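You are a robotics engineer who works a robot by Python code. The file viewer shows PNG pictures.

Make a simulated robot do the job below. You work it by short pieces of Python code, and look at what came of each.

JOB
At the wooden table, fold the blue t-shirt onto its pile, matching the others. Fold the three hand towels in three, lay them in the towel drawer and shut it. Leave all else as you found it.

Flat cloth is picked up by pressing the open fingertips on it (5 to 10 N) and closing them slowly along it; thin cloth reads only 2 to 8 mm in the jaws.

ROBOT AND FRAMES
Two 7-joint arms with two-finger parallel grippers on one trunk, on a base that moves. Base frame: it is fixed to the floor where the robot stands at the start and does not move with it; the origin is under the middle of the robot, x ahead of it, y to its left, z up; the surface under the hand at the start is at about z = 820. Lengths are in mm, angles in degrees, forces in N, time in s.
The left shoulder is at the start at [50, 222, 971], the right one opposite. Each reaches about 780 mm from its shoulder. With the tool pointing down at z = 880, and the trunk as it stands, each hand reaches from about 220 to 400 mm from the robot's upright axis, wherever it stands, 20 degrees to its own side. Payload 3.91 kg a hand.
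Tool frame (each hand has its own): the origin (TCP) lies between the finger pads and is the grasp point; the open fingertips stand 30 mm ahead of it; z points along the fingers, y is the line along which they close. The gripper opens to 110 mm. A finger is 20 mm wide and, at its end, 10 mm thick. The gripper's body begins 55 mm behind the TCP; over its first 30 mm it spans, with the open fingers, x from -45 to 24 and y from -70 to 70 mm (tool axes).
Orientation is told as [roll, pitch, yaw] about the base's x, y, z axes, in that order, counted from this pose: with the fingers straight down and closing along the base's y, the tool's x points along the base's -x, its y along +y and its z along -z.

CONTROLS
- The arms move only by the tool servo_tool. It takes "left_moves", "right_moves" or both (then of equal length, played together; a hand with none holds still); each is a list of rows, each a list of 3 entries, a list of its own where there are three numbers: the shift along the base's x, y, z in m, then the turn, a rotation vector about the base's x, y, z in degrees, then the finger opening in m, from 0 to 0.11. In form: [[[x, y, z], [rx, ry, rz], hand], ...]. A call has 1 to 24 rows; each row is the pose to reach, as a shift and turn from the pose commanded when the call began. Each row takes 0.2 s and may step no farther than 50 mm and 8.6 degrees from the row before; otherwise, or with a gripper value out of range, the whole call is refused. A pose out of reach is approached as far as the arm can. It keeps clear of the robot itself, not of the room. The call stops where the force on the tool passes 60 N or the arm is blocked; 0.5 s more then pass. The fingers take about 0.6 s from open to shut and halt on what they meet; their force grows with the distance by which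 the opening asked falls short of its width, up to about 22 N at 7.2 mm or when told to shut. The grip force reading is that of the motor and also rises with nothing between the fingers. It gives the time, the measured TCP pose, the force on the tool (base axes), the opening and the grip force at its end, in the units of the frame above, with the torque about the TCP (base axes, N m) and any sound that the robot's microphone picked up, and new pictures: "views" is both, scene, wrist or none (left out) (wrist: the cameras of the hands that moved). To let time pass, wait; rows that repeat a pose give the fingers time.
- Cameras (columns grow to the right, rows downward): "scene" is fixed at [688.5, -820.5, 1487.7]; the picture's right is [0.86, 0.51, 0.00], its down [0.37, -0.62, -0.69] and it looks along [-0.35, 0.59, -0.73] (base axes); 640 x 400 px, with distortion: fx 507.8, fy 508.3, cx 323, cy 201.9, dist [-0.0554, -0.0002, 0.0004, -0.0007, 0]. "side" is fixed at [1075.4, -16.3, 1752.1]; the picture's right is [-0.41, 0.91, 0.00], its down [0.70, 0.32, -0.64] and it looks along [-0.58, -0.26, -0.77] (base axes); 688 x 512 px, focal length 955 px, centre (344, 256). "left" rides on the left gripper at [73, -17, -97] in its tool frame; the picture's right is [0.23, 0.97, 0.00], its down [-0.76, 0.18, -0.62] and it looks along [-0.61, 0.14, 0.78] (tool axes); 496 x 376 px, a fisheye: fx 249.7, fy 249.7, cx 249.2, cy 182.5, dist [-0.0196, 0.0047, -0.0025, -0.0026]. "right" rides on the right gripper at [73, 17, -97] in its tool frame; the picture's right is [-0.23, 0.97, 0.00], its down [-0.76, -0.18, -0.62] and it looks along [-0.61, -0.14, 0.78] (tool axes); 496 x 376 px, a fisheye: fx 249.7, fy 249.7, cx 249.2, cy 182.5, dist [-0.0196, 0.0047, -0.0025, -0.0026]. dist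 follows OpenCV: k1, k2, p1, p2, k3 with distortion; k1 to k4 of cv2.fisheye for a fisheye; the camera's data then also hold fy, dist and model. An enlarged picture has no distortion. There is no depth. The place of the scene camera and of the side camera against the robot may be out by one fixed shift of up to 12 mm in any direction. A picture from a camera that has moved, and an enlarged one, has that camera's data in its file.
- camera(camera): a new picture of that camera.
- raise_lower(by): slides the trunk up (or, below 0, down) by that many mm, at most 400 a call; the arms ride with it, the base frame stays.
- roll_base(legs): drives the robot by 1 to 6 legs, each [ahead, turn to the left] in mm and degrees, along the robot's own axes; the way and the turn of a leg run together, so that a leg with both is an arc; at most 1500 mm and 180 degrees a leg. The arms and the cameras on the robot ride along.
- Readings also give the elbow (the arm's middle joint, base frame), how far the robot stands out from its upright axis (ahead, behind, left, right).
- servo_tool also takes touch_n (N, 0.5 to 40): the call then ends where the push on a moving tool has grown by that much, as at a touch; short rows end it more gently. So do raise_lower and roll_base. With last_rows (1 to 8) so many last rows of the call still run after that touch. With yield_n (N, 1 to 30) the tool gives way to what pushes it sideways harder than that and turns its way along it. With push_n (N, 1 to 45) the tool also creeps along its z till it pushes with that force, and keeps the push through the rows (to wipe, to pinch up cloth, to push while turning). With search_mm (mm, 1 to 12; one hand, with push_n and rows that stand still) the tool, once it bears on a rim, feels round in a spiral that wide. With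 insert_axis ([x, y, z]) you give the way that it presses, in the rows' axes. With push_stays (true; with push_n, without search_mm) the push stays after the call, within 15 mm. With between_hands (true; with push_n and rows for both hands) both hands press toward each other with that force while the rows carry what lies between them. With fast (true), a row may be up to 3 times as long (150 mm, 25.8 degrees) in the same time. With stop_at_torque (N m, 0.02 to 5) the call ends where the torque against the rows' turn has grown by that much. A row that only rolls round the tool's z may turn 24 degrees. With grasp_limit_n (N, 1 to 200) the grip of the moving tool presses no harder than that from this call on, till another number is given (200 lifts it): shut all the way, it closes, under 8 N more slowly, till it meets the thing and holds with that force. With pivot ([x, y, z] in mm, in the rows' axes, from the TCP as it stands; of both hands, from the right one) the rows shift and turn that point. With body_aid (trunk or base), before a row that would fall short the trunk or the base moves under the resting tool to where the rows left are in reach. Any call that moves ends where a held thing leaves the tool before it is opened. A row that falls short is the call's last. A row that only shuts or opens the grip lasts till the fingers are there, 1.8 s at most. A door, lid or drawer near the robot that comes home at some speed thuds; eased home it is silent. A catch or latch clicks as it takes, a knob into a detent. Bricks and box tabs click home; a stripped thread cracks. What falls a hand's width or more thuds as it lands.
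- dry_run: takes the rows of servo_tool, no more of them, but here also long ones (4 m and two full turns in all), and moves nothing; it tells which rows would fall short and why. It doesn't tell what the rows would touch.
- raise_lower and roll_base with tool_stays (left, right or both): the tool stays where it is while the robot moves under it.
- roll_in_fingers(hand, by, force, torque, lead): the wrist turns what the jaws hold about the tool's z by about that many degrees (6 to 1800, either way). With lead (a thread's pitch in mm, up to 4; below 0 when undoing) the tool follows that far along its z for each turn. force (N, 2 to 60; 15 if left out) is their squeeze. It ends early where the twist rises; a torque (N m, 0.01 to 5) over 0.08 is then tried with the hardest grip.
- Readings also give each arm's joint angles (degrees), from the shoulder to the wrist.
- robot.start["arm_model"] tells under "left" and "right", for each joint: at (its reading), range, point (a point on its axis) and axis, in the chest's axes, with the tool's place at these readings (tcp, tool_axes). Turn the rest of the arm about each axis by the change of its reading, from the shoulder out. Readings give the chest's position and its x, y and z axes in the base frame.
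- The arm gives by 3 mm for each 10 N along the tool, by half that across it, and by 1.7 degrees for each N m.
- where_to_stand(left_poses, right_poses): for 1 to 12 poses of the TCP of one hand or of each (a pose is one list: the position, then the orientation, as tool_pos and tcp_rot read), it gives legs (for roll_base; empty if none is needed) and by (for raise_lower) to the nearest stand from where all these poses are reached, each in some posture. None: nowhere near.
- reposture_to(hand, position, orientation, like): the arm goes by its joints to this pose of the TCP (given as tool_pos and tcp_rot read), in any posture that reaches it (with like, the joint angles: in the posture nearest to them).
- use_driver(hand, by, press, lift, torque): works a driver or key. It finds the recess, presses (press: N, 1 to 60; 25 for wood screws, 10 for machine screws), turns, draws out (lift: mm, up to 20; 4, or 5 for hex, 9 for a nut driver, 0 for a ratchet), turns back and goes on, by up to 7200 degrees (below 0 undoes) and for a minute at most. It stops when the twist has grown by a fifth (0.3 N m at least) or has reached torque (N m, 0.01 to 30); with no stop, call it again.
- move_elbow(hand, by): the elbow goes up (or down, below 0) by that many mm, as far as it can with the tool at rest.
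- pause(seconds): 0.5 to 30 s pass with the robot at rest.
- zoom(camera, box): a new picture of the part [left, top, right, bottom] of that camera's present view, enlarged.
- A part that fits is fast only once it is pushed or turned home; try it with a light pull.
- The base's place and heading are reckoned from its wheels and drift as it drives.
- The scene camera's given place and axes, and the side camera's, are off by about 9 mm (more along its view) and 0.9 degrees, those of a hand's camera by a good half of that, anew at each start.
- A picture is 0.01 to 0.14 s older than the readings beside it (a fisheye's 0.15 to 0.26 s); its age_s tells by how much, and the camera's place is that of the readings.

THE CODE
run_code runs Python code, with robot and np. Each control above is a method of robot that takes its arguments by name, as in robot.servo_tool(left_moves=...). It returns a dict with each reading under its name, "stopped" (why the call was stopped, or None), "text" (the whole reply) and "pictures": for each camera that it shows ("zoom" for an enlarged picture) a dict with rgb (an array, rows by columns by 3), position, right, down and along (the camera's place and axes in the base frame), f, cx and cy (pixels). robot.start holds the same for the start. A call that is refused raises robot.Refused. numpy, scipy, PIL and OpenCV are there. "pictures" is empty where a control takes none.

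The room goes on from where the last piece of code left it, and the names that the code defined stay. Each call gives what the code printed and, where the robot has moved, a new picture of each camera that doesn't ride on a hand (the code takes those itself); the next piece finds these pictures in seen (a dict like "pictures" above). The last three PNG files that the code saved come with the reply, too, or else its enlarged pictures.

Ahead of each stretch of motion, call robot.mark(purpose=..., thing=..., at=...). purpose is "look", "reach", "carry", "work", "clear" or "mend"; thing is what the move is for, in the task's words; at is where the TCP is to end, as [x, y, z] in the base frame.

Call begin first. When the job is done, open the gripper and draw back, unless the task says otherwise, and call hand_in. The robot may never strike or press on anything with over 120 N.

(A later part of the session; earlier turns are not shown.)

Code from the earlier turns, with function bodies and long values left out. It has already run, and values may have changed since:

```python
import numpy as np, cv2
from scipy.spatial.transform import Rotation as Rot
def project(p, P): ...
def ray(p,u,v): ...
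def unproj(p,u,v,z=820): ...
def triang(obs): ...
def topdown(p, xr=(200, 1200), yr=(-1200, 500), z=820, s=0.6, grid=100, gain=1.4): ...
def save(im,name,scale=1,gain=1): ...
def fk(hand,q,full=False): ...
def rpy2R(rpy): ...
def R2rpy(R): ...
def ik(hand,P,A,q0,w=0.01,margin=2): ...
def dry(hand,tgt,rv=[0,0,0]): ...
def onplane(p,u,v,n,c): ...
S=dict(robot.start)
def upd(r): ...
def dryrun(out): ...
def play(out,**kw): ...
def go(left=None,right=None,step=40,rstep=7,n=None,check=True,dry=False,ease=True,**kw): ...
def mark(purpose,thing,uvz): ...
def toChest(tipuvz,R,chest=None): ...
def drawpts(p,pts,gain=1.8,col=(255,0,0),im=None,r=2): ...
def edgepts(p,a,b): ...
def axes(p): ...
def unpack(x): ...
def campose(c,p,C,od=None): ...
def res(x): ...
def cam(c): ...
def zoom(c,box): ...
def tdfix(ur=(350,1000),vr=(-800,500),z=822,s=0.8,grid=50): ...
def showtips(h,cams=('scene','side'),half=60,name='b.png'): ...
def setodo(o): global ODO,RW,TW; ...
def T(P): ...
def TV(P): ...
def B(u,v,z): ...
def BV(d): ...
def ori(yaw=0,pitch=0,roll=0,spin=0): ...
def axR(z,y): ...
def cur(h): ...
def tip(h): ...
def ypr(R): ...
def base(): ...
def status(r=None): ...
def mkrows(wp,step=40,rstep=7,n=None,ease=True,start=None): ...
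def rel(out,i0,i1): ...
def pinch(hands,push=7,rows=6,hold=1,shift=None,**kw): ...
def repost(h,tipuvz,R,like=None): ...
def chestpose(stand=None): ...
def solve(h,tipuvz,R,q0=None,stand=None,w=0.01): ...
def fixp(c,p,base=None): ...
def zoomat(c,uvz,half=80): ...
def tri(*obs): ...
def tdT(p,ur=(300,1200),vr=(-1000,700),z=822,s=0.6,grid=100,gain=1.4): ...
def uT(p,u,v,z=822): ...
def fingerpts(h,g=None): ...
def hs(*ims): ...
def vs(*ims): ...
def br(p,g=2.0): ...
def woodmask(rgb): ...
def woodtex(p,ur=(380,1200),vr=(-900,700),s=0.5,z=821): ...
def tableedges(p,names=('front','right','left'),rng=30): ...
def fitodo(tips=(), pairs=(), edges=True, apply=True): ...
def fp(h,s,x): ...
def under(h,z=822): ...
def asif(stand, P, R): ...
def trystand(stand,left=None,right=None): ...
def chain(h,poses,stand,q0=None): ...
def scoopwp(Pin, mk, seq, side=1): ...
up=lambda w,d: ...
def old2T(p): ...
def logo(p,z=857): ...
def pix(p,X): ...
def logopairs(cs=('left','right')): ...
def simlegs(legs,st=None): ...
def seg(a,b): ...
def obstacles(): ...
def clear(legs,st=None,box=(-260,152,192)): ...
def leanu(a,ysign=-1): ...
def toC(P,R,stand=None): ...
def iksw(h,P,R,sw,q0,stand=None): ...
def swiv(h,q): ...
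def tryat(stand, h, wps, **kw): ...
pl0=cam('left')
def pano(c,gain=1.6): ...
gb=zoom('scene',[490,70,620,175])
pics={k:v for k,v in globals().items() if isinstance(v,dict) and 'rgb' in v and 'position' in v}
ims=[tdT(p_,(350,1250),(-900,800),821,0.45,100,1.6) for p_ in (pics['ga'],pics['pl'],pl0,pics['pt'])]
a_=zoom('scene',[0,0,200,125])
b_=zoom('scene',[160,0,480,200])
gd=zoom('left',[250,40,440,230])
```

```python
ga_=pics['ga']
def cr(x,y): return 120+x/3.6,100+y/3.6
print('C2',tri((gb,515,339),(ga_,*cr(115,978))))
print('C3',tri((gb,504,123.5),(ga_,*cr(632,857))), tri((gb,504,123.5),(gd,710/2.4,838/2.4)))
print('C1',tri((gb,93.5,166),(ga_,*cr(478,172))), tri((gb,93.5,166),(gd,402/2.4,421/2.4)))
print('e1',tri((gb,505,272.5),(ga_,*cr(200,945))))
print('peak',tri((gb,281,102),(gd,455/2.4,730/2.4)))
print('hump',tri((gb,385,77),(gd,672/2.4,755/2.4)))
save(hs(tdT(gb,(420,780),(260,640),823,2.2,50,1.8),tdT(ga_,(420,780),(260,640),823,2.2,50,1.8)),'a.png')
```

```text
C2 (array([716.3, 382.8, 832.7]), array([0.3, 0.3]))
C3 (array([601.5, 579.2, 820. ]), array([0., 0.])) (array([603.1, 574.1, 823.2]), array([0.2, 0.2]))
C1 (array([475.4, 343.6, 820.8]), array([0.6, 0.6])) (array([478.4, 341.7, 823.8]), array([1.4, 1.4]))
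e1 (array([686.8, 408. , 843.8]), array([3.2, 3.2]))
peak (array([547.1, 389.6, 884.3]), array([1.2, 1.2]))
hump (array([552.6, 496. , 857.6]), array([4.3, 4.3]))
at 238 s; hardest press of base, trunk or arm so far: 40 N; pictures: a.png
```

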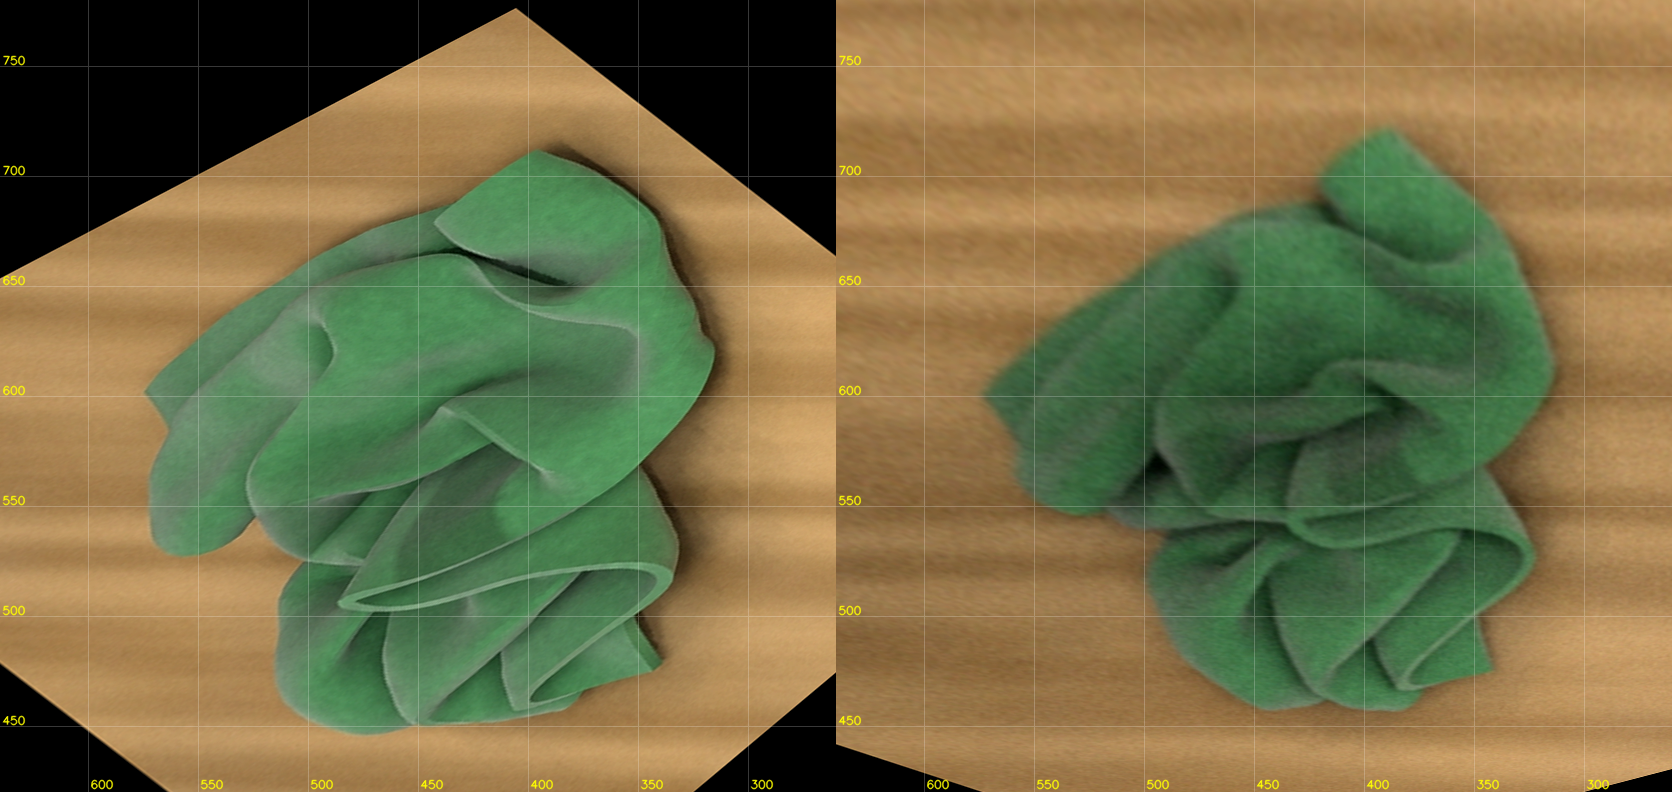

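```python
def RU(side,lean=0,roll=0,yaw=0):
    # pads across u; side=+1: yaw +90 (camera on the -v side), -1: yaw -90; lean>0 fingers point to +u; roll>0 fingers point to +v
    R=leanu(lean,-side)
    return Rot.from_euler('z',yaw,degrees=True).as_matrix()@Rot.from_euler('x',roll,degrees=True).as_matrix()@R
print(np.round(RU(1,0,20),2))
qL=np.array(S['left_joint angles'])
for cz in (1240,1150):
  st=(275,0,0,cz); print('chest',cz)
  for nm,P,R in [('C2',(690,385,822),ori(-37)),('hang',(680,60,1290),RU(1,30)),('hang2',(820,135,1350),RU(1,45)),('near',(575,135,990),RU(1,0)),('near-15',(575,135,990),RU(1,-15)),('down',(680,135,835),RU(1,10)),('far',(835,135,822),RU(1,-5)),('near2',(520,135,840),RU(1,-10))]:
    out=[]
    for sw in (70,100,125):
        q,e,el=iksw('left',P,R,sw,np.r_[qL[:6],120],st); out.append(f'{np.round(q).astype(int)} e{e:.0f}')
    print('  ',nm,*out)
```

```text
[[ 0.  -1.   0. ]
 [-0.9  0.   0.3]
 [-0.3  0.  -0.9]]
chest 1240
   C2 [ 24  54 -34  89  58 -85 -19] e0 [ 60  65 -87  89  77 -65 -10] e0 [  94   58 -136   89   94  -47   -9] e0
   hang [ 110   23  -62  107   88 -114  171] e15 [ 124   26  -78  107   98 -102  171] e3 [ 145   26 -102  107  111  -83  167] e0
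   hang2 [ 106   27  -58   91   63 -106  142] e0 [129  33 -91  91  85 -85 148] e0 [ 149   28 -119   91  103  -67  147] e0
   near [  56   42  -61  133   74 -109  171] e8 [ 100   46 -107  132   91  -77  171] e17 [ 128   31 -137  132  103  -51  171] e11
   near-15 [  63   40  -67  121   90 -108  169] e0 [  97   42 -106  121  104  -81  166] e0 [ 120   31 -133  121  118  -61  158] e0
   down [ 47  38 -75 107  46 -83 156] e0 [  76   37 -110  107   59  -65  171] e1 [  91   30 -129  105   71  -51  171] e17
   far [ 65   7 -73  34  67 -81 116] e0 [  73    7 -103   34   96  -72  117] e0 [  80    4 -128   34  121  -65  114] e0
   near2 [ 43  44 -80 124  59 -91 168] e0 [  69   44 -108  123   70  -72  171] e14 [  96   29 -139  120   88  -46  171] e23
chest 1150
   C2 [ 30  61 -32  98  66 -95 -15] e0 [  81   71 -100   98   84  -73   -9] e0 [ 116   62 -146   98   99  -56   -9] e3
   hang [ 124   21  -65   91   96 -114  163] e22 [ 131   21  -74   90  101 -110  163] e0 [150  22 -99  90 118 -93 157] e0
   hang2 [ 118   20  -58   71   66 -108  133] e0 [136  25 -90  71  91 -91 136] e0 [ 151   22 -116   71  111  -77  134] e0
   near [  81   46  -67  131   98 -105  171] e22 [ 117   46 -105  132  109  -81  171] e9 [ 138   37 -127  133  117  -64  167] e0
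   near-15 [  80   41  -68  120  107 -109  171] e10 [ 108   43 -100  121  118  -89  166] e0 [ 133   34 -128  121  132  -71  153] e0
   down [ 56  40 -70 116  56 -94 159] e0 [  89   40 -108  116   70  -71  171] e0 [ 109   31 -133  114   83  -52  171] e10
   far [ 71  14 -72  50  70 -92 123] e0 [  83   15 -102   50   97  -79  125] e0 [  93   11 -127   50  121  -69  121] e0
   near2 [  46   44  -66  134   72 -104  171] e8 [  87   46 -110  131   87  -74  171] e19 [ 117   27 -142  131  102  -45  171] e15
at 238 s; hardest press of base, trunk or arm so far: 40 N; pictures: none, as the robot has not moved
```

```python
Tn=tip('right'); Rn=cur('right')[1]; zt=Rn[:,2]
dU=-215  # present stand against the work stand
wr=[(Tn-55*zt,Rn,30),((120,-560,900),RU(1,12,-25),50),((300,-520,1000),RU(1,0,-15),60),((640+dU,-270,1040),RU(1,10,35),70)]
q=np.array(S['right_joint angles'])
for P,R,g in wr:
    q,e1,e2,el=solve('right',P,R,q0=q); print(np.round(q),round(e1,1),np.round(el))
go(right=wr,dry=True,step=48,rstep=8.4)
go(right=wr+[((640+dU,-270,1040),ori(10),70)],dry=True,step=48,rstep=8.4)
print(clear([[215,0]]))
```

```text
[  11.   91. -140.   95.  -90.  -69.   83.] 0.0 [  81. -516. 1188.]
[-20. 131. -86. 132. -46. -39.  47.] 0.0 [ 158. -457. 1371.]
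[ -4. 145. -42. 123. -66.  35.  95.] 0.0 [ 126. -401. 1435.]
[-10. 118.  -4. 118. -32.  46.  94.] 0.0 [ 138. -482. 1335.]
19 rows: every row is in reach
32 rows: every row is in reach
end [274.3   0.3  -1.2] {'handle': (244, 244, 244), 'drawer': (45, 40, 40), 'rail': (249, 34, 34), 'green': (123, 123, 127), 'blue': (725, 685, 685), 'legR': (646, 605, 605)}
[274.3   0.3  -1.2]
at 238 s; hardest press of base, trunk or arm so far: 40 N; pictures: scene, side
```

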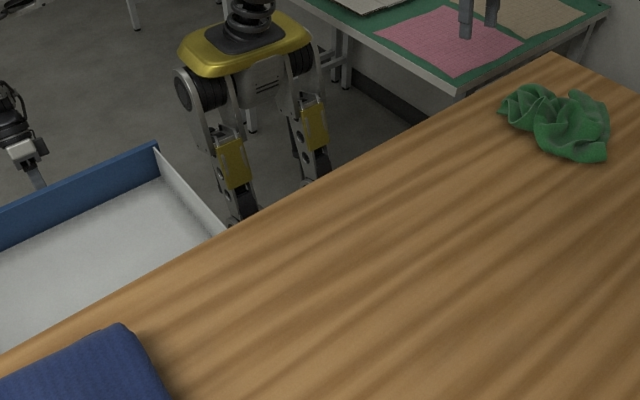

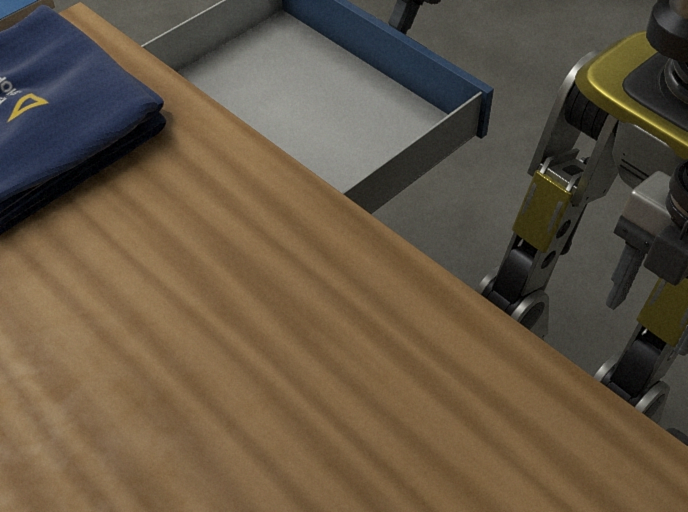

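```python
def sweep(h,q0,q1,n=11):
    c,A=chestpose()
    for s in np.linspace(0,1,n):
        q=q0+(q1-q0)*s; p,R,J=fk(h,q,True)
        t=c+A@(p+30*R[:,2]); cm=c+A@(p+R@[73,17,-97])
        print(round(s,1),'tip',np.round(t),'cam',np.round(cm),'wrist',np.round(c+A@J[5]),'elb',np.round(c+A@J[3]))
Pr=(640+dU,-290,1040); Rr=RU(1,10,35)
for sw in (60,90):
    q1,e,el=iksw('right',Pr,Rr,sw,np.array([105,55,-95,120,93,-60,-30.])); print(sw,np.round(q1),e)
P1=(40,-512,880); R1=RU(1,22,-5)
q0,_,_,_=solve('right',P1,R1,q0=np.array(S['right_joint angles'])); print(np.round(q0))
sweep('right',q0,q1)
```

```text
60 [ 13.  67.   6. 116. 103. -92. -58.] 6.831188966097757e-12
90 [ 149.   89. -146.  115.  120.  -69.  -67.] 0.6700836649167822
[  -2.  121. -118.  119.  -98.  -49.   82.]
0.0 tip [  40. -512.  880.] cam [ -23. -575.  997.] wrist [ -42. -494. 1083.] elb [  91. -482. 1339.]
0.1 tip [  93. -559.  863.] cam [   2. -586.  976.] wrist [ -17. -486. 1040.] elb [  57. -489. 1319.]
0.2 tip [ 130. -596.  852.] cam [  27. -588.  957.] wrist [  22. -478. 1003.] elb [  34. -495. 1291.]
0.3 tip [ 158. -616.  837.] cam [  57. -582.  940.] wrist [  72. -469.  978.] elb [  22. -500. 1260.]
0.4 tip [ 186. -615.  819.] cam [  95. -568.  926.] wrist [ 130. -461.  967.] elb [  21. -504. 1230.]
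0.5 tip [ 222. -591.  803.] cam [ 143. -549.  921.] wrist [ 192. -453.  972.] elb [  31. -508. 1205.]
0.6 tip [ 269. -548.  800.] cam [ 197. -528.  928.] wrist [ 251. -445.  994.] elb [  47. -512. 1187.]
0.7 tip [ 322. -489.  819.] cam [ 254. -506.  949.] wrist [ 305. -437. 1032.] elb [  68. -514. 1178.]
0.8 tip [ 373. -422.  866.] cam [ 308. -481.  984.] wrist [ 347. -429. 1085.] elb [  89. -516. 1180.]
0.9 tip [ 411. -353.  941.] cam [ 354. -453. 1034.] wrist [ 376. -422. 1148.] elb [ 106. -517. 1190.]
1.0 tip [ 425. -290. 1040.] cam [ 387. -420. 1098.] wrist [ 387. -414. 1217.] elb [ 117. -517. 1207.]
at 238 s; hardest press of base, trunk or arm so far: 40 N; pictures: none, as the robot has not moved
```

```python
test=[((600+dU,-135,1000),RU(1,0),70),((835+dU,-135,825),RU(1,0),70),((700+dU,-100,1330),RU(1,40),70)]
cands={
 'a':[(Tn-55*zt,Rn,30),((200,-520,870),RU(1,12,-15),50),((350,-430,940),RU(1,0,-10),60),((640+dU,-230,1040),RU(1,10,20),70)],
 'b':[(Tn-55*zt,Rn,30),((200,-490,850),RU(1,20,0),50),((360,-380,900),RU(1,10,0),60),((640+dU,-230,1040),RU(1,10,20),70)],
 'c':[(Tn-55*zt,Rn,30),((120,-560,900),RU(1,12,-25),50),((300,-520,1000),RU(1,0,-15),60),((640+dU,-270,1040),RU(1,10,35),70)]}
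for k,w in cands.items():
    print(k,end=' '); go(right=w+test,dry=True,step=48,rstep=8.4)
    print(k,end=' '); go(right=w+[((640+dU,-230,1040),ori(-20),70)],dry=True,step=48,rstep=8.4)
```

```text
a 69 rows: right hand would fall short: row 14, 15, 16, 17, 18, 19, 20, 21, 22, 24 (row 14: joint 1, 2 at its end (1 is at the shoulder); short by 25.0 mm and 0.0 degrees; another posture of the arm reaches the last pose; with body_aid the robot looks for a place from which the rows are in reach)
a 37 rows: every row is in reach
b 69 rows: right hand would fall short: row 14, 15, 16, 17, 18, 19, 20, 21, 22, 24 (row 14: joint 1, 2 at its end (1 is at the shoulder); short by 33.0 mm and 0.0 degrees; another posture of the arm reaches the last pose; with body_aid the robot looks for a place from which the rows are in reach)
b 37 rows: every row is in reach
c 75 rows: right hand would fall short: row 15, 16, 17, 18, 19, 20, 21, 22, 24 (row 15: joint 1, 2 at its end (1 is at the shoulder); short by 68.0 mm and 0.0 degrees; another posture of the arm reaches the last pose; with body_aid the robot looks for a place from which the rows are in reach)
c 36 rows: every row is in reach
at 238 s; hardest press of base, trunk or arm so far: 40 N; pictures: scene, side
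```

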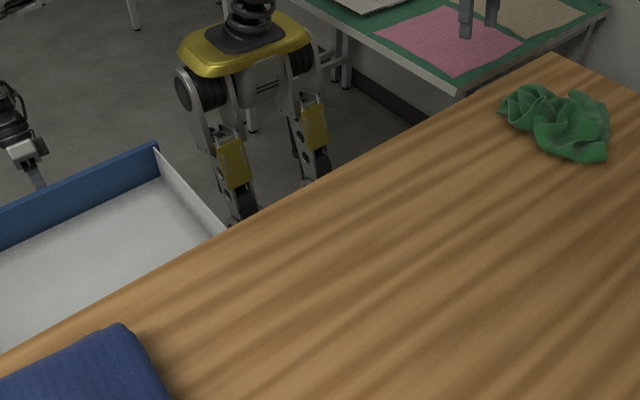

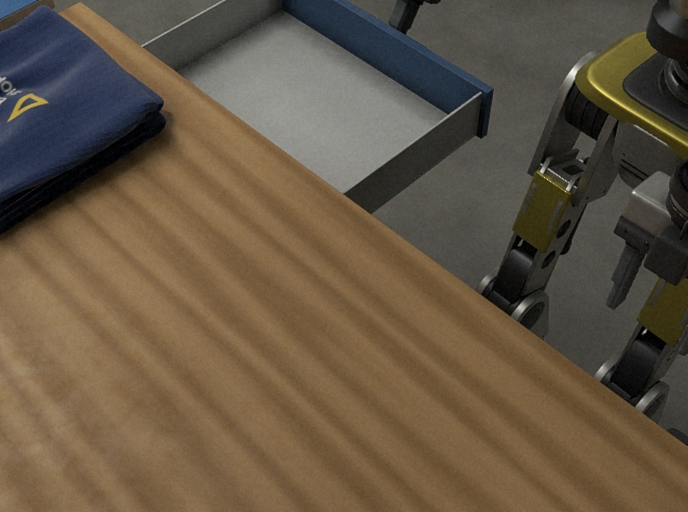

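```python
endp=((640+dU,-200,1040),RU(1,10,15),70)
cands={
 'd':[(Tn-45*zt,Rn,30),((50,-490,815),RU(1,20,-8),40),((230,-400,820),RU(1,0,-20),50),((330,-260,860),RU(1,-5,-15),60),endp],
 'e':[(Tn-45*zt,Rn,30),((50,-500,815),RU(1,25,0),40),((290,-480,815),RU(1,15,-15),50),((360,-300,860),RU(1,0,-20),60),endp],
 'f':[(Tn-45*zt,Rn,30),((50,-490,815),RU(1,10,-15),40),((230,-420,815),RU(1,-15,-25),50),((340,-280,860),RU(1,-15,-20),60),endp],
 'g':[(Tn-45*zt,Rn,30),((50,-500,815),RU(1,30,-10),40),((300,-520,815),RU(1,25,-35),50),((380,-380,870),RU(1,10,-35),60),endp]}
for k,w in cands.items():
    print(k,end=' '); go(right=w+test[:2],dry=True,step=48,rstep=8.4)
    print(k,end=' '); go(right=w+[((640+dU,-230,1040),ori(-20),70)],dry=True,step=48,rstep=8.4)
```

```text
d 40 rows: every row is in reach
d 38 rows: every row is in reach
e 42 rows: right hand would fall short: row 21, 22, 23, 24 (row 21: joint 1, 2 at its end (1 is at the shoulder); short by 41.0 mm and 0.0 degrees; another posture of the arm reaches the last pose; with body_aid the robot looks for a place from which the rows are in reach)
e 39 rows: every row is in reach
f 43 rows: every row is in reach
f 40 rows: every row is in reach
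g 44 rows: every row is in reach
g 40 rows: every row is in reach
at 238 s; hardest press of base, trunk or arm so far: 40 N; pictures: scene, side
```

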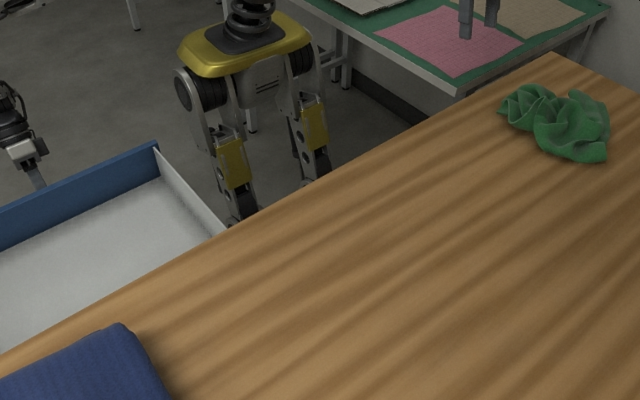

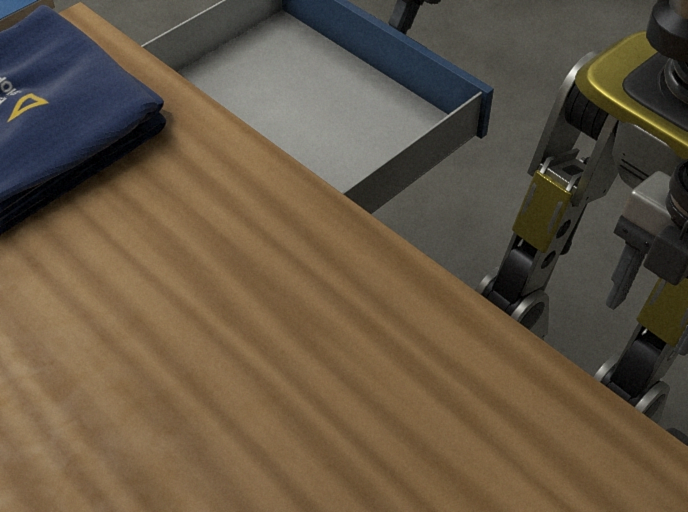

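```python
mark('clear','towel drawer handle',endp[0])
go(right=[(Tn,Rn,28)],n=1)
w=[(Tn-45*zt,Rn,30),((42,-495,822),RU(1,20,-8),40),((230,-400,824),RU(1,0,-20),50),((330,-260,862),RU(1,-5,-15),60),endp]
L0=tip('left'); RL0=cur('left')[1]; Lp=np.array([690+dU,385,950.])
wl=[(L0+(Lp-L0)*s,ori(2-39*s,-10*(1-s)),60-12*s) for s in (0.05,0.15,0.45,0.7,1)]
go(left=wl,right=w,step=45,rstep=8); status()
mark('reach','green hand towel',(690,385,950))
upd(robot.roll_base(legs=[[215,0]])); status()
```

```text
left tip [475.3 385.2 949.8] ypr [-37.1   0.1  -0. ] F [-3.1 -1.3  0.6] open 48.8 gf 0.1 q [ 114   73 -124  103   94  -78   -8] elb [ 220.  503. 1230.]
right tip [ 424.6 -198.1 1042. ] ypr [ 90.4 -15.1 -10. ] F [-0.7 -0.6  0.5] open 70.2 gf 0.0 q [  54   56  -35  128   87 -102  -29] elb [ 247. -463. 1109.]
t 244.1 base [59.3  5.  -1.2] chest z 1199.0
left tip [686.3 378.  950.1] ypr [-36.9   0.1   0.1] F [-0.6 -0.4  0.2] open 48.8 gf 0.0 q [ 114   73 -124  103   94  -78   -8] elb [ 429.  496. 1231.]
right tip [ 636.1 -205.2 1041.3] ypr [ 90.5 -15.  -10. ] F [-1.2 -0.5  0.5] open 70.2 gf 0.0 q [  54   56  -35  128   87 -102  -29] elb [ 457. -470. 1109.]
t 246.0 base [269.5  -0.9  -1.4] chest z 1199.0
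at 246 s; hardest press of base, trunk or arm so far: 40 N; pictures: scene, side
```

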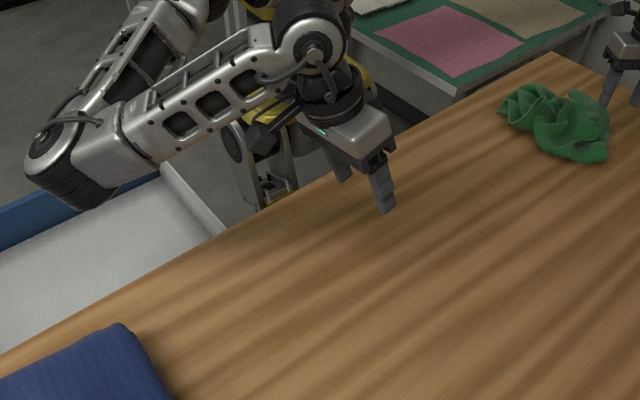

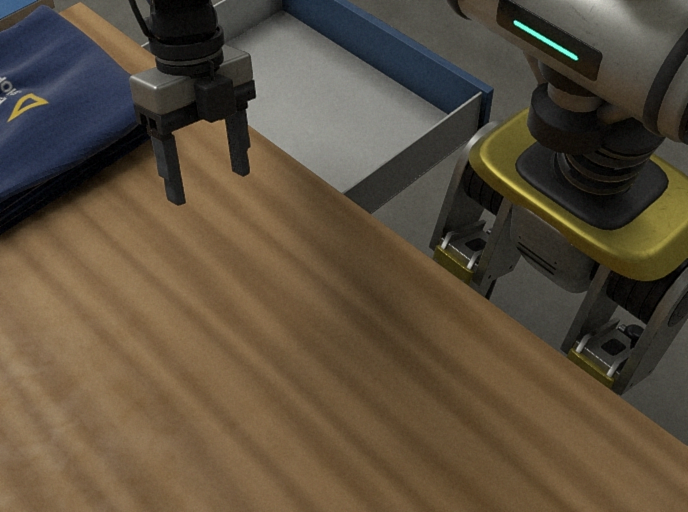

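```python
def tipviews(lst,half=45):
    out=[];ims=[]
    for h,c in lst:
        z_=zoomat(c,tip(h),half); out.append(z_)
        im=drawpts(z_,fingerpts(h),1.8); ims.append(im)
    return out,ims
tv,ims=tipviews([('right','side'),('right','scene'),('left','scene')])
save(hs(ims[0],vs(ims[1],ims[2])),'a.png',1.3)
gl=zoomat('left',(680,400,830),90); save(drawpts(gl,[(716,383,833),(687,408,844)],1.8),'b.png',2)
print(np.round(fingerpts('right')))
```

```text
[[ 671. -197. 1050.]
 [ 671. -216. 1045.]
 [ 681. -217. 1046.]
 [ 680. -197. 1051.]
 [ 601. -194. 1038.]
 [ 602. -214. 1033.]
 [ 592. -213. 1031.]
 [ 592. -194. 1036.]]
at 246 s; hardest press of base, trunk or arm so far: 40 N; pictures: a.png, b.png
```

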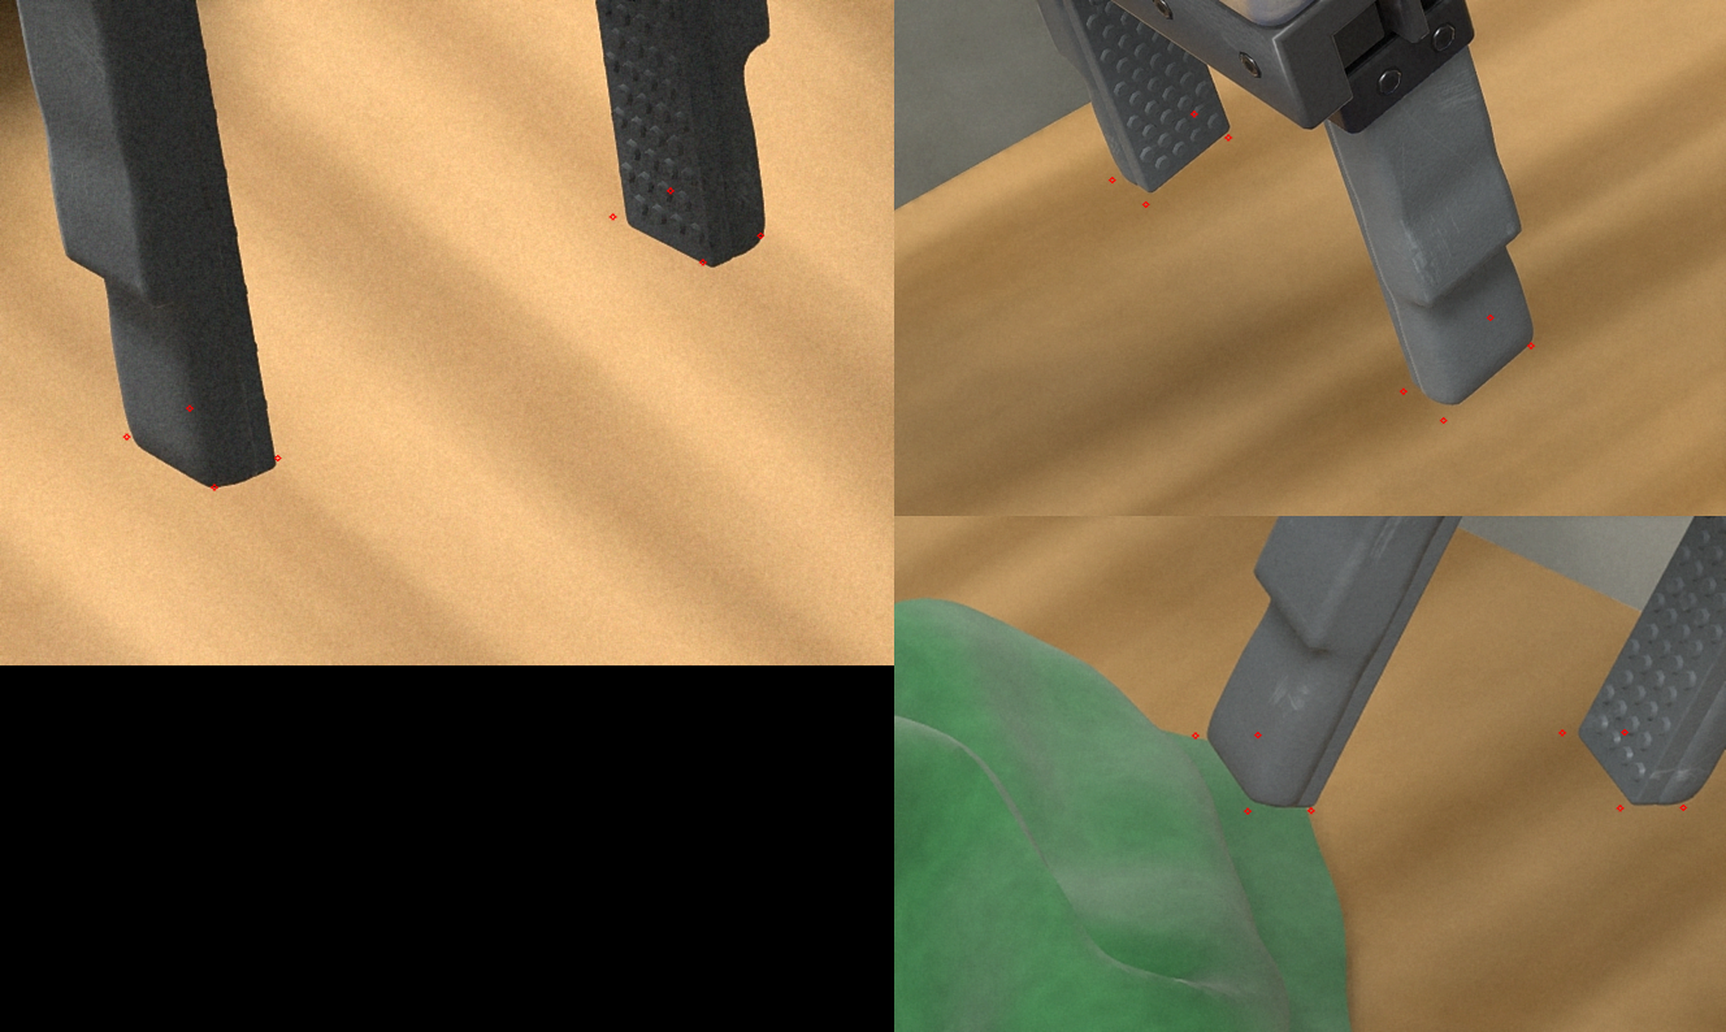

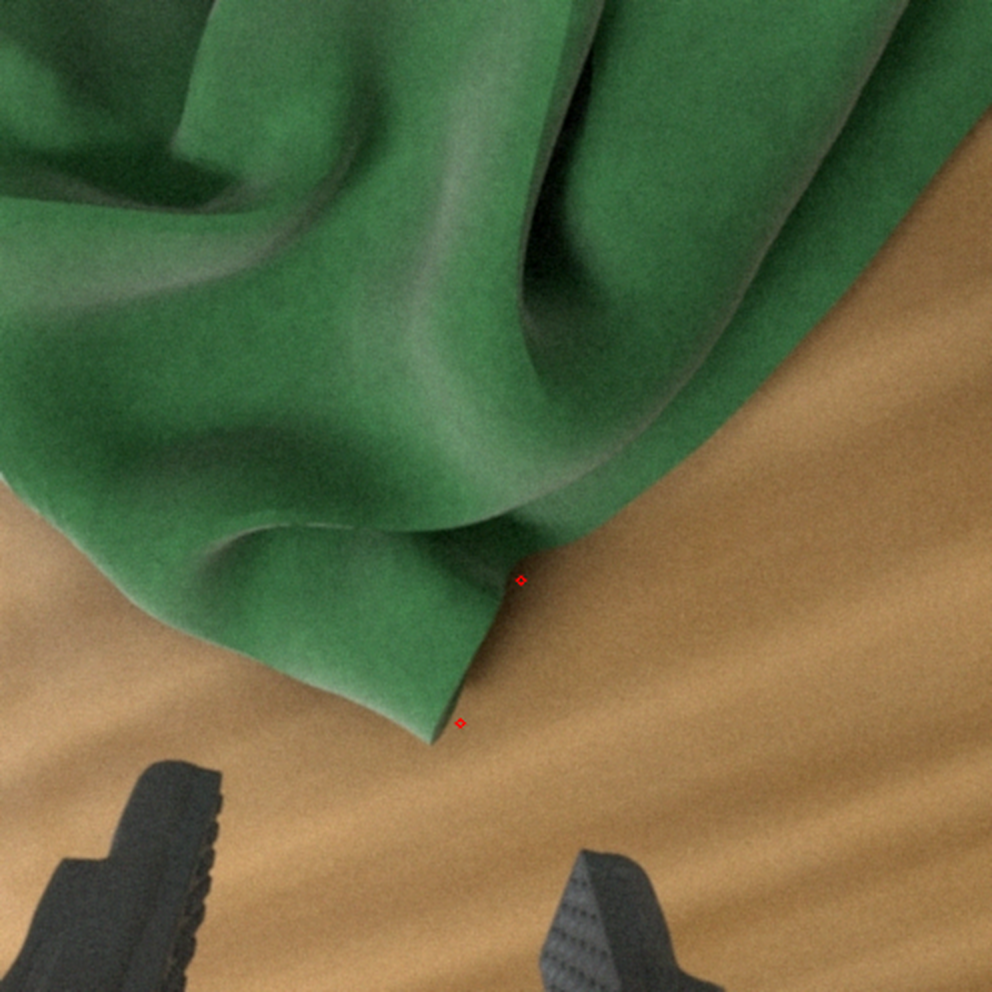

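```python
print('C2',tri((gb,515,339),(gl,431/2,742/2)), tri((ga_,*cr(115,978)),(gl,431/2,742/2)))
print('e1',tri((gb,505,272.5),(gl,503/2,592/2)))
print('e3',tri((gb,410,349),(gl,135/2,603/2)))
print('ridge',tri((gb,388,280),(gl,215/2,560/2)))
gz=zoom('scene',[570,125,620,170]); save(br(gz,1.8),'a.png',1.8)
save(tdT(gl,(630,750),(300,470),835,6,20,1.8),'b.png')
```

```text
C2 (array([717. , 375.5, 837.1]), array([0.8, 0.8])) (array([712.1, 376.3, 844.4]), array([1.1, 1.1]))
e1 (array([688.3, 404.5, 848.5]), array([1.7, 1.7]))
e3 (array([673.2, 328.6, 830.7]), array([13.6, 13.6]))
ridge (array([655.7, 350.4, 848.9]), array([0.7, 0.7]))
at 246 s; hardest press of base, trunk or arm so far: 40 N; pictures: a.png, b.png
```

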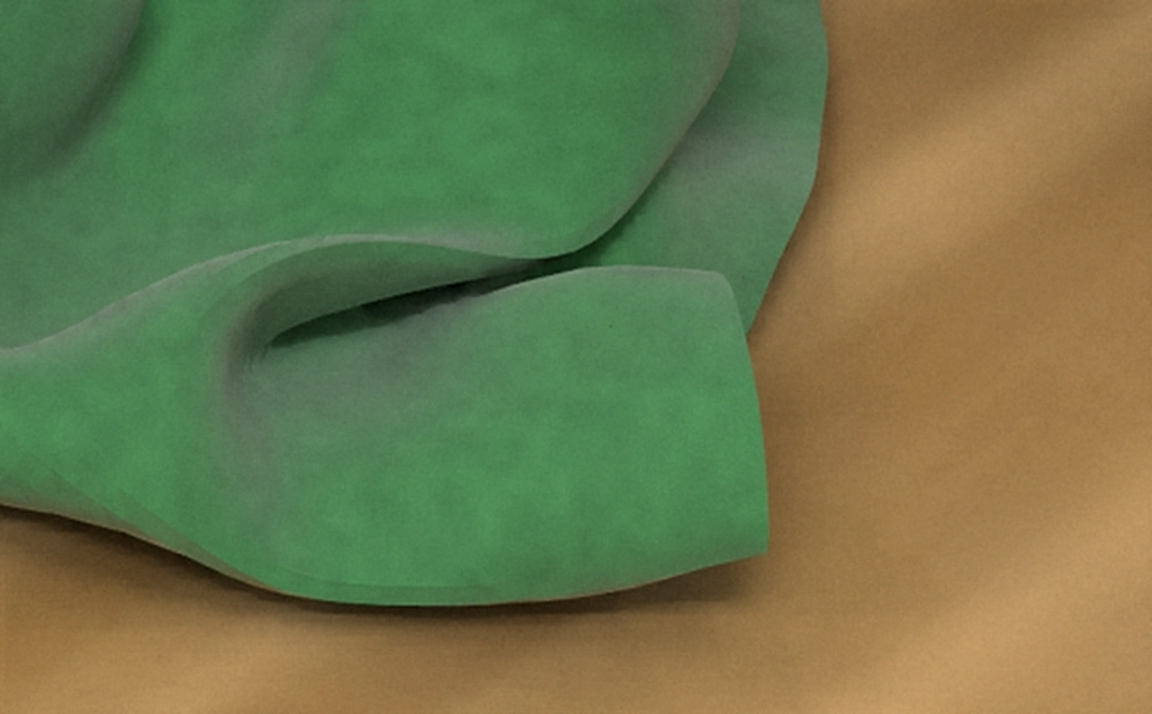

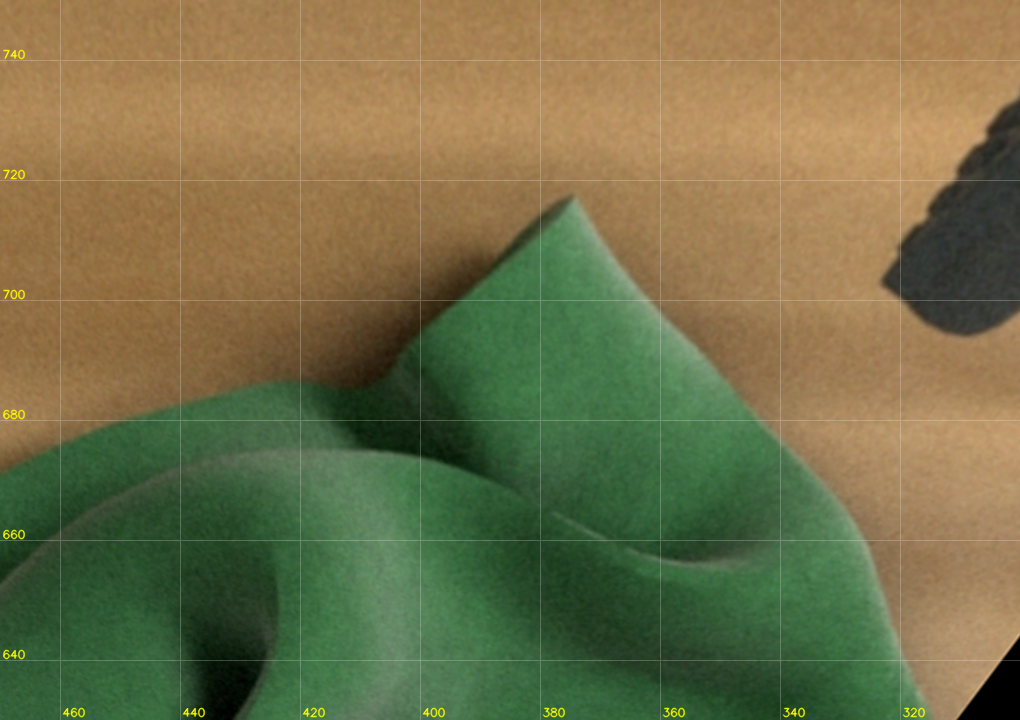

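```python
n_=np.array([0.72,0.69,0]); n_/=np.linalg.norm(n_)
Pin=np.array([681,366,0.]); gap=46
Rg=ori(-46)
Pc=Pin+n_*gap/2
mark('reach','green hand towel corner',(Pc[0],Pc[1],824))
go(left=[(Pc+[0,0,870],Rg,gap),(Pc+[0,0,825],Rg,gap)],step=30); status()
gl2=zoomat('left',tip('left'),80); gs=zoomat('scene',tip('left'),35)
save(hs(br(gl2,1.8),br(gs,1.8)),'a.png',1.5)
```

```text
left tip [698.1 381.7 826.8] ypr [-46.   -0.3  -0.2] F [-2.4 -0.4  5. ] open 46.0 gf 0.5 q [  92   66 -122   92   90  -60  -19] elb [ 468.  479. 1192.]
right tip [ 636.1 -205.4 1041.4] ypr [ 90.5 -15.  -10. ] F [-1.6 -0.3  0.1] open 70.2 gf 0.1 q [  54   56  -35  128   87 -102  -29] elb [ 458. -470. 1108.]
t 247.7 base [270.1  -0.9  -1.4] chest z 1198.7
at 248 s; hardest press of base, trunk or arm so far: 40 N; pictures: scene, side, a.png
```

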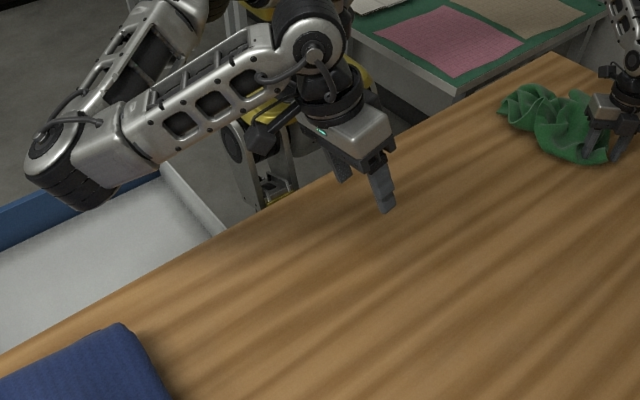

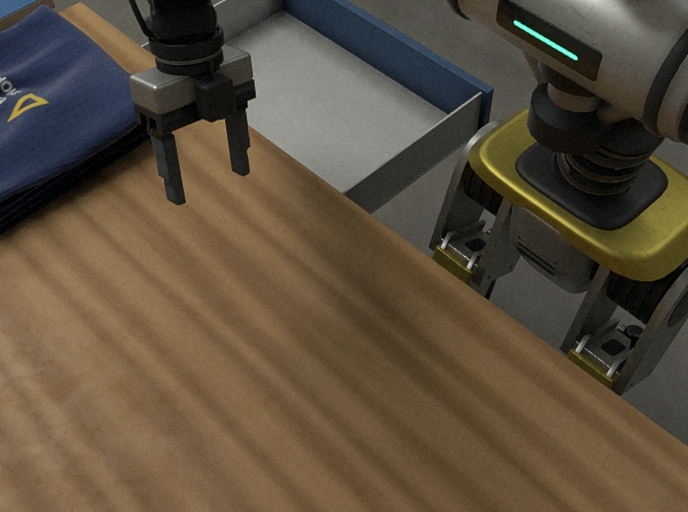

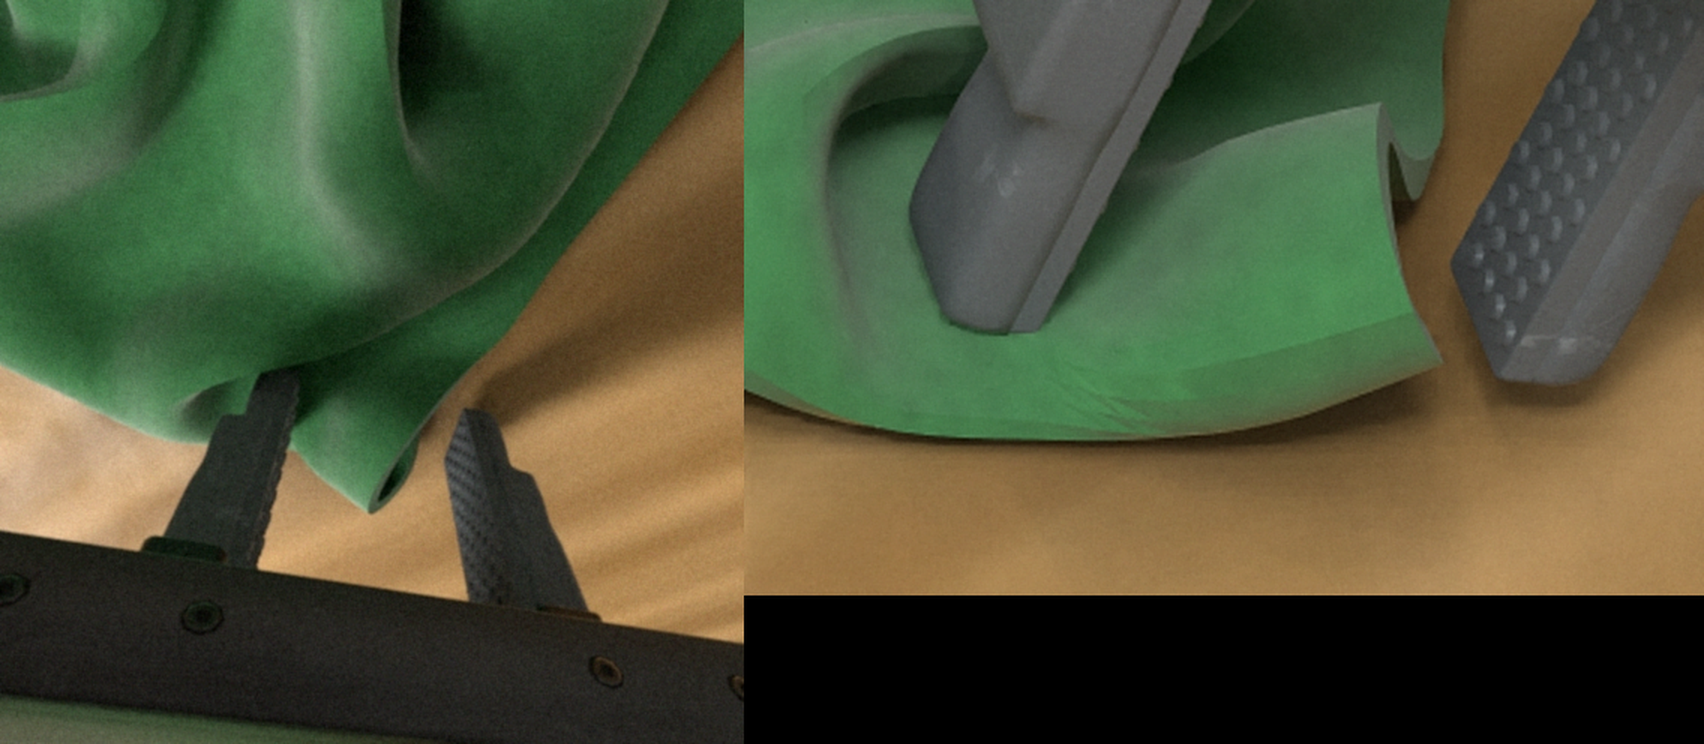

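```python
mark('work','green hand towel',(660,90,1270))
T0=tip('left')
go(left=[(T0-n_*20+[0,0,-1],Rg,0)],n=4,ease=False); status()
if S['left_opening']>2:
    wl=[((688,350,930),ori(-35),0),((670,230,1130),ori(25,-10),0),((660,90,1270),RU(1,20,0,-10),0)]
    Tr=tip('right'); Rr=cur('right')[1]
    go(left=wl,step=36,rstep=7.5); status()
save(hs(br(cam('right'),1.8),br(cam('left'),1.8)),'a.png',1.6)
```

```text
left tip [685.5 368.4 826.8] ypr [-46.2   0.    0.3] F [0.3 1.2 6.6] open 6.6 gf 9.3 q [  92   67 -122   97   87  -60  -14] elb [ 463.  482. 1193.]
right tip [ 636.1 -205.4 1041.4] ypr [ 90.5 -15.  -10. ] F [-1.7 -0.3 -0.1] open 70.2 gf 0.0 q [  54   56  -35  128   87 -102  -29] elb [ 458. -470. 1108.]
t 249.0 base [270.1  -0.9  -1.4] chest z 1198.6
left tip [ 657.5   89.  1267.8] ypr [ 80.1   0.5 -20.1] F [-1.3 -0.6 -0.8] open 5.9 gf 7.3 q [144  34 -99 103 121 -91 150] elb [ 483.  366. 1405.]
right tip [ 636.4 -205.3 1041.4] ypr [ 90.5 -15.  -10. ] F [-0.9 -0.1  0.5] open 70.2 gf 0.1 q [  54   56  -35  128   87 -102  -29] elb [ 458. -470. 1109.]
t 253.5 base [270.1  -0.9  -1.4] chest z 1199.2
at 255 s; hardest press of base, trunk or arm so far: 40 N; pictures: scene, side, a.png
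```

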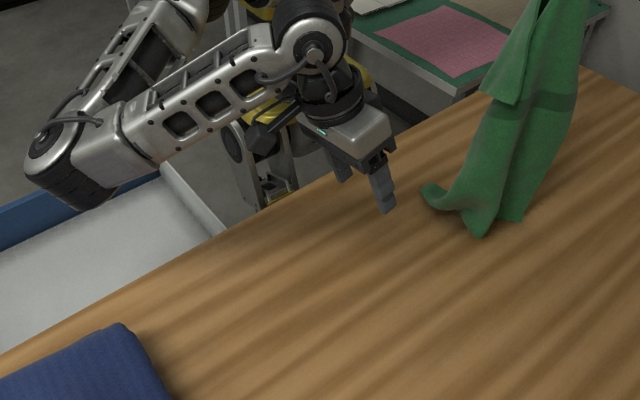

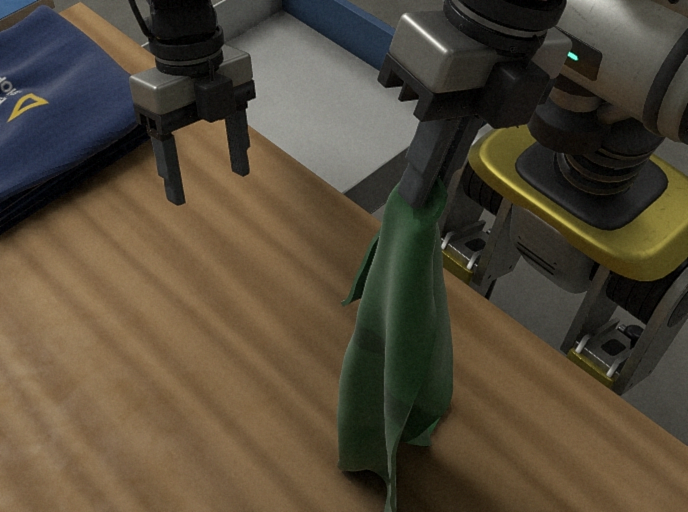

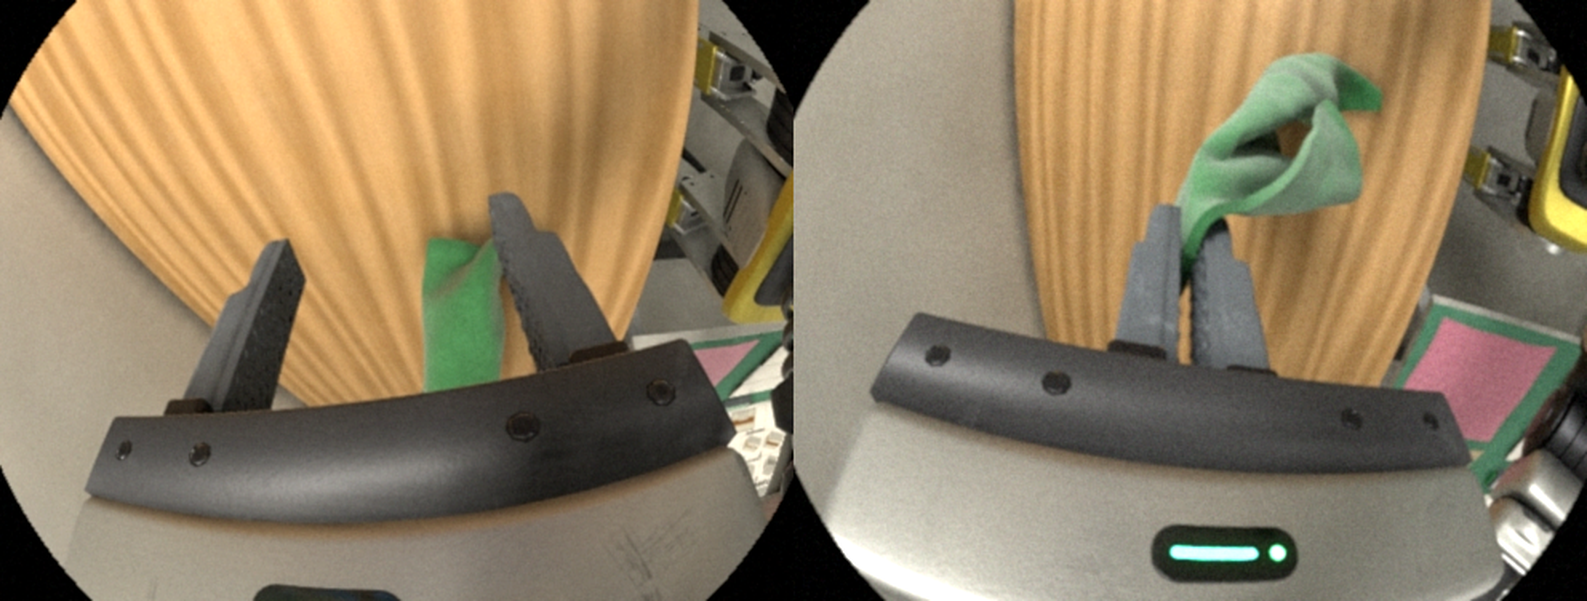

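```python
h1=zoom('scene',[380,0,640,260]); h2=zoom('side',[280,160,520,512]); h3=zoom('left',[200,10,400,210])
save(br(h1,2.0),'a.png',2); save(br(h2,2.6),'b.png',2); save(br(h3,1.6),'c.png',2)
print(h1['rgb'].shape,h2['rgb'].shape)
```

```text
(397, 640, 3) (512, 688, 3)
at 257 s; hardest press of base, trunk or arm so far: 40 N; pictures: a.png, b.png, c.png
```

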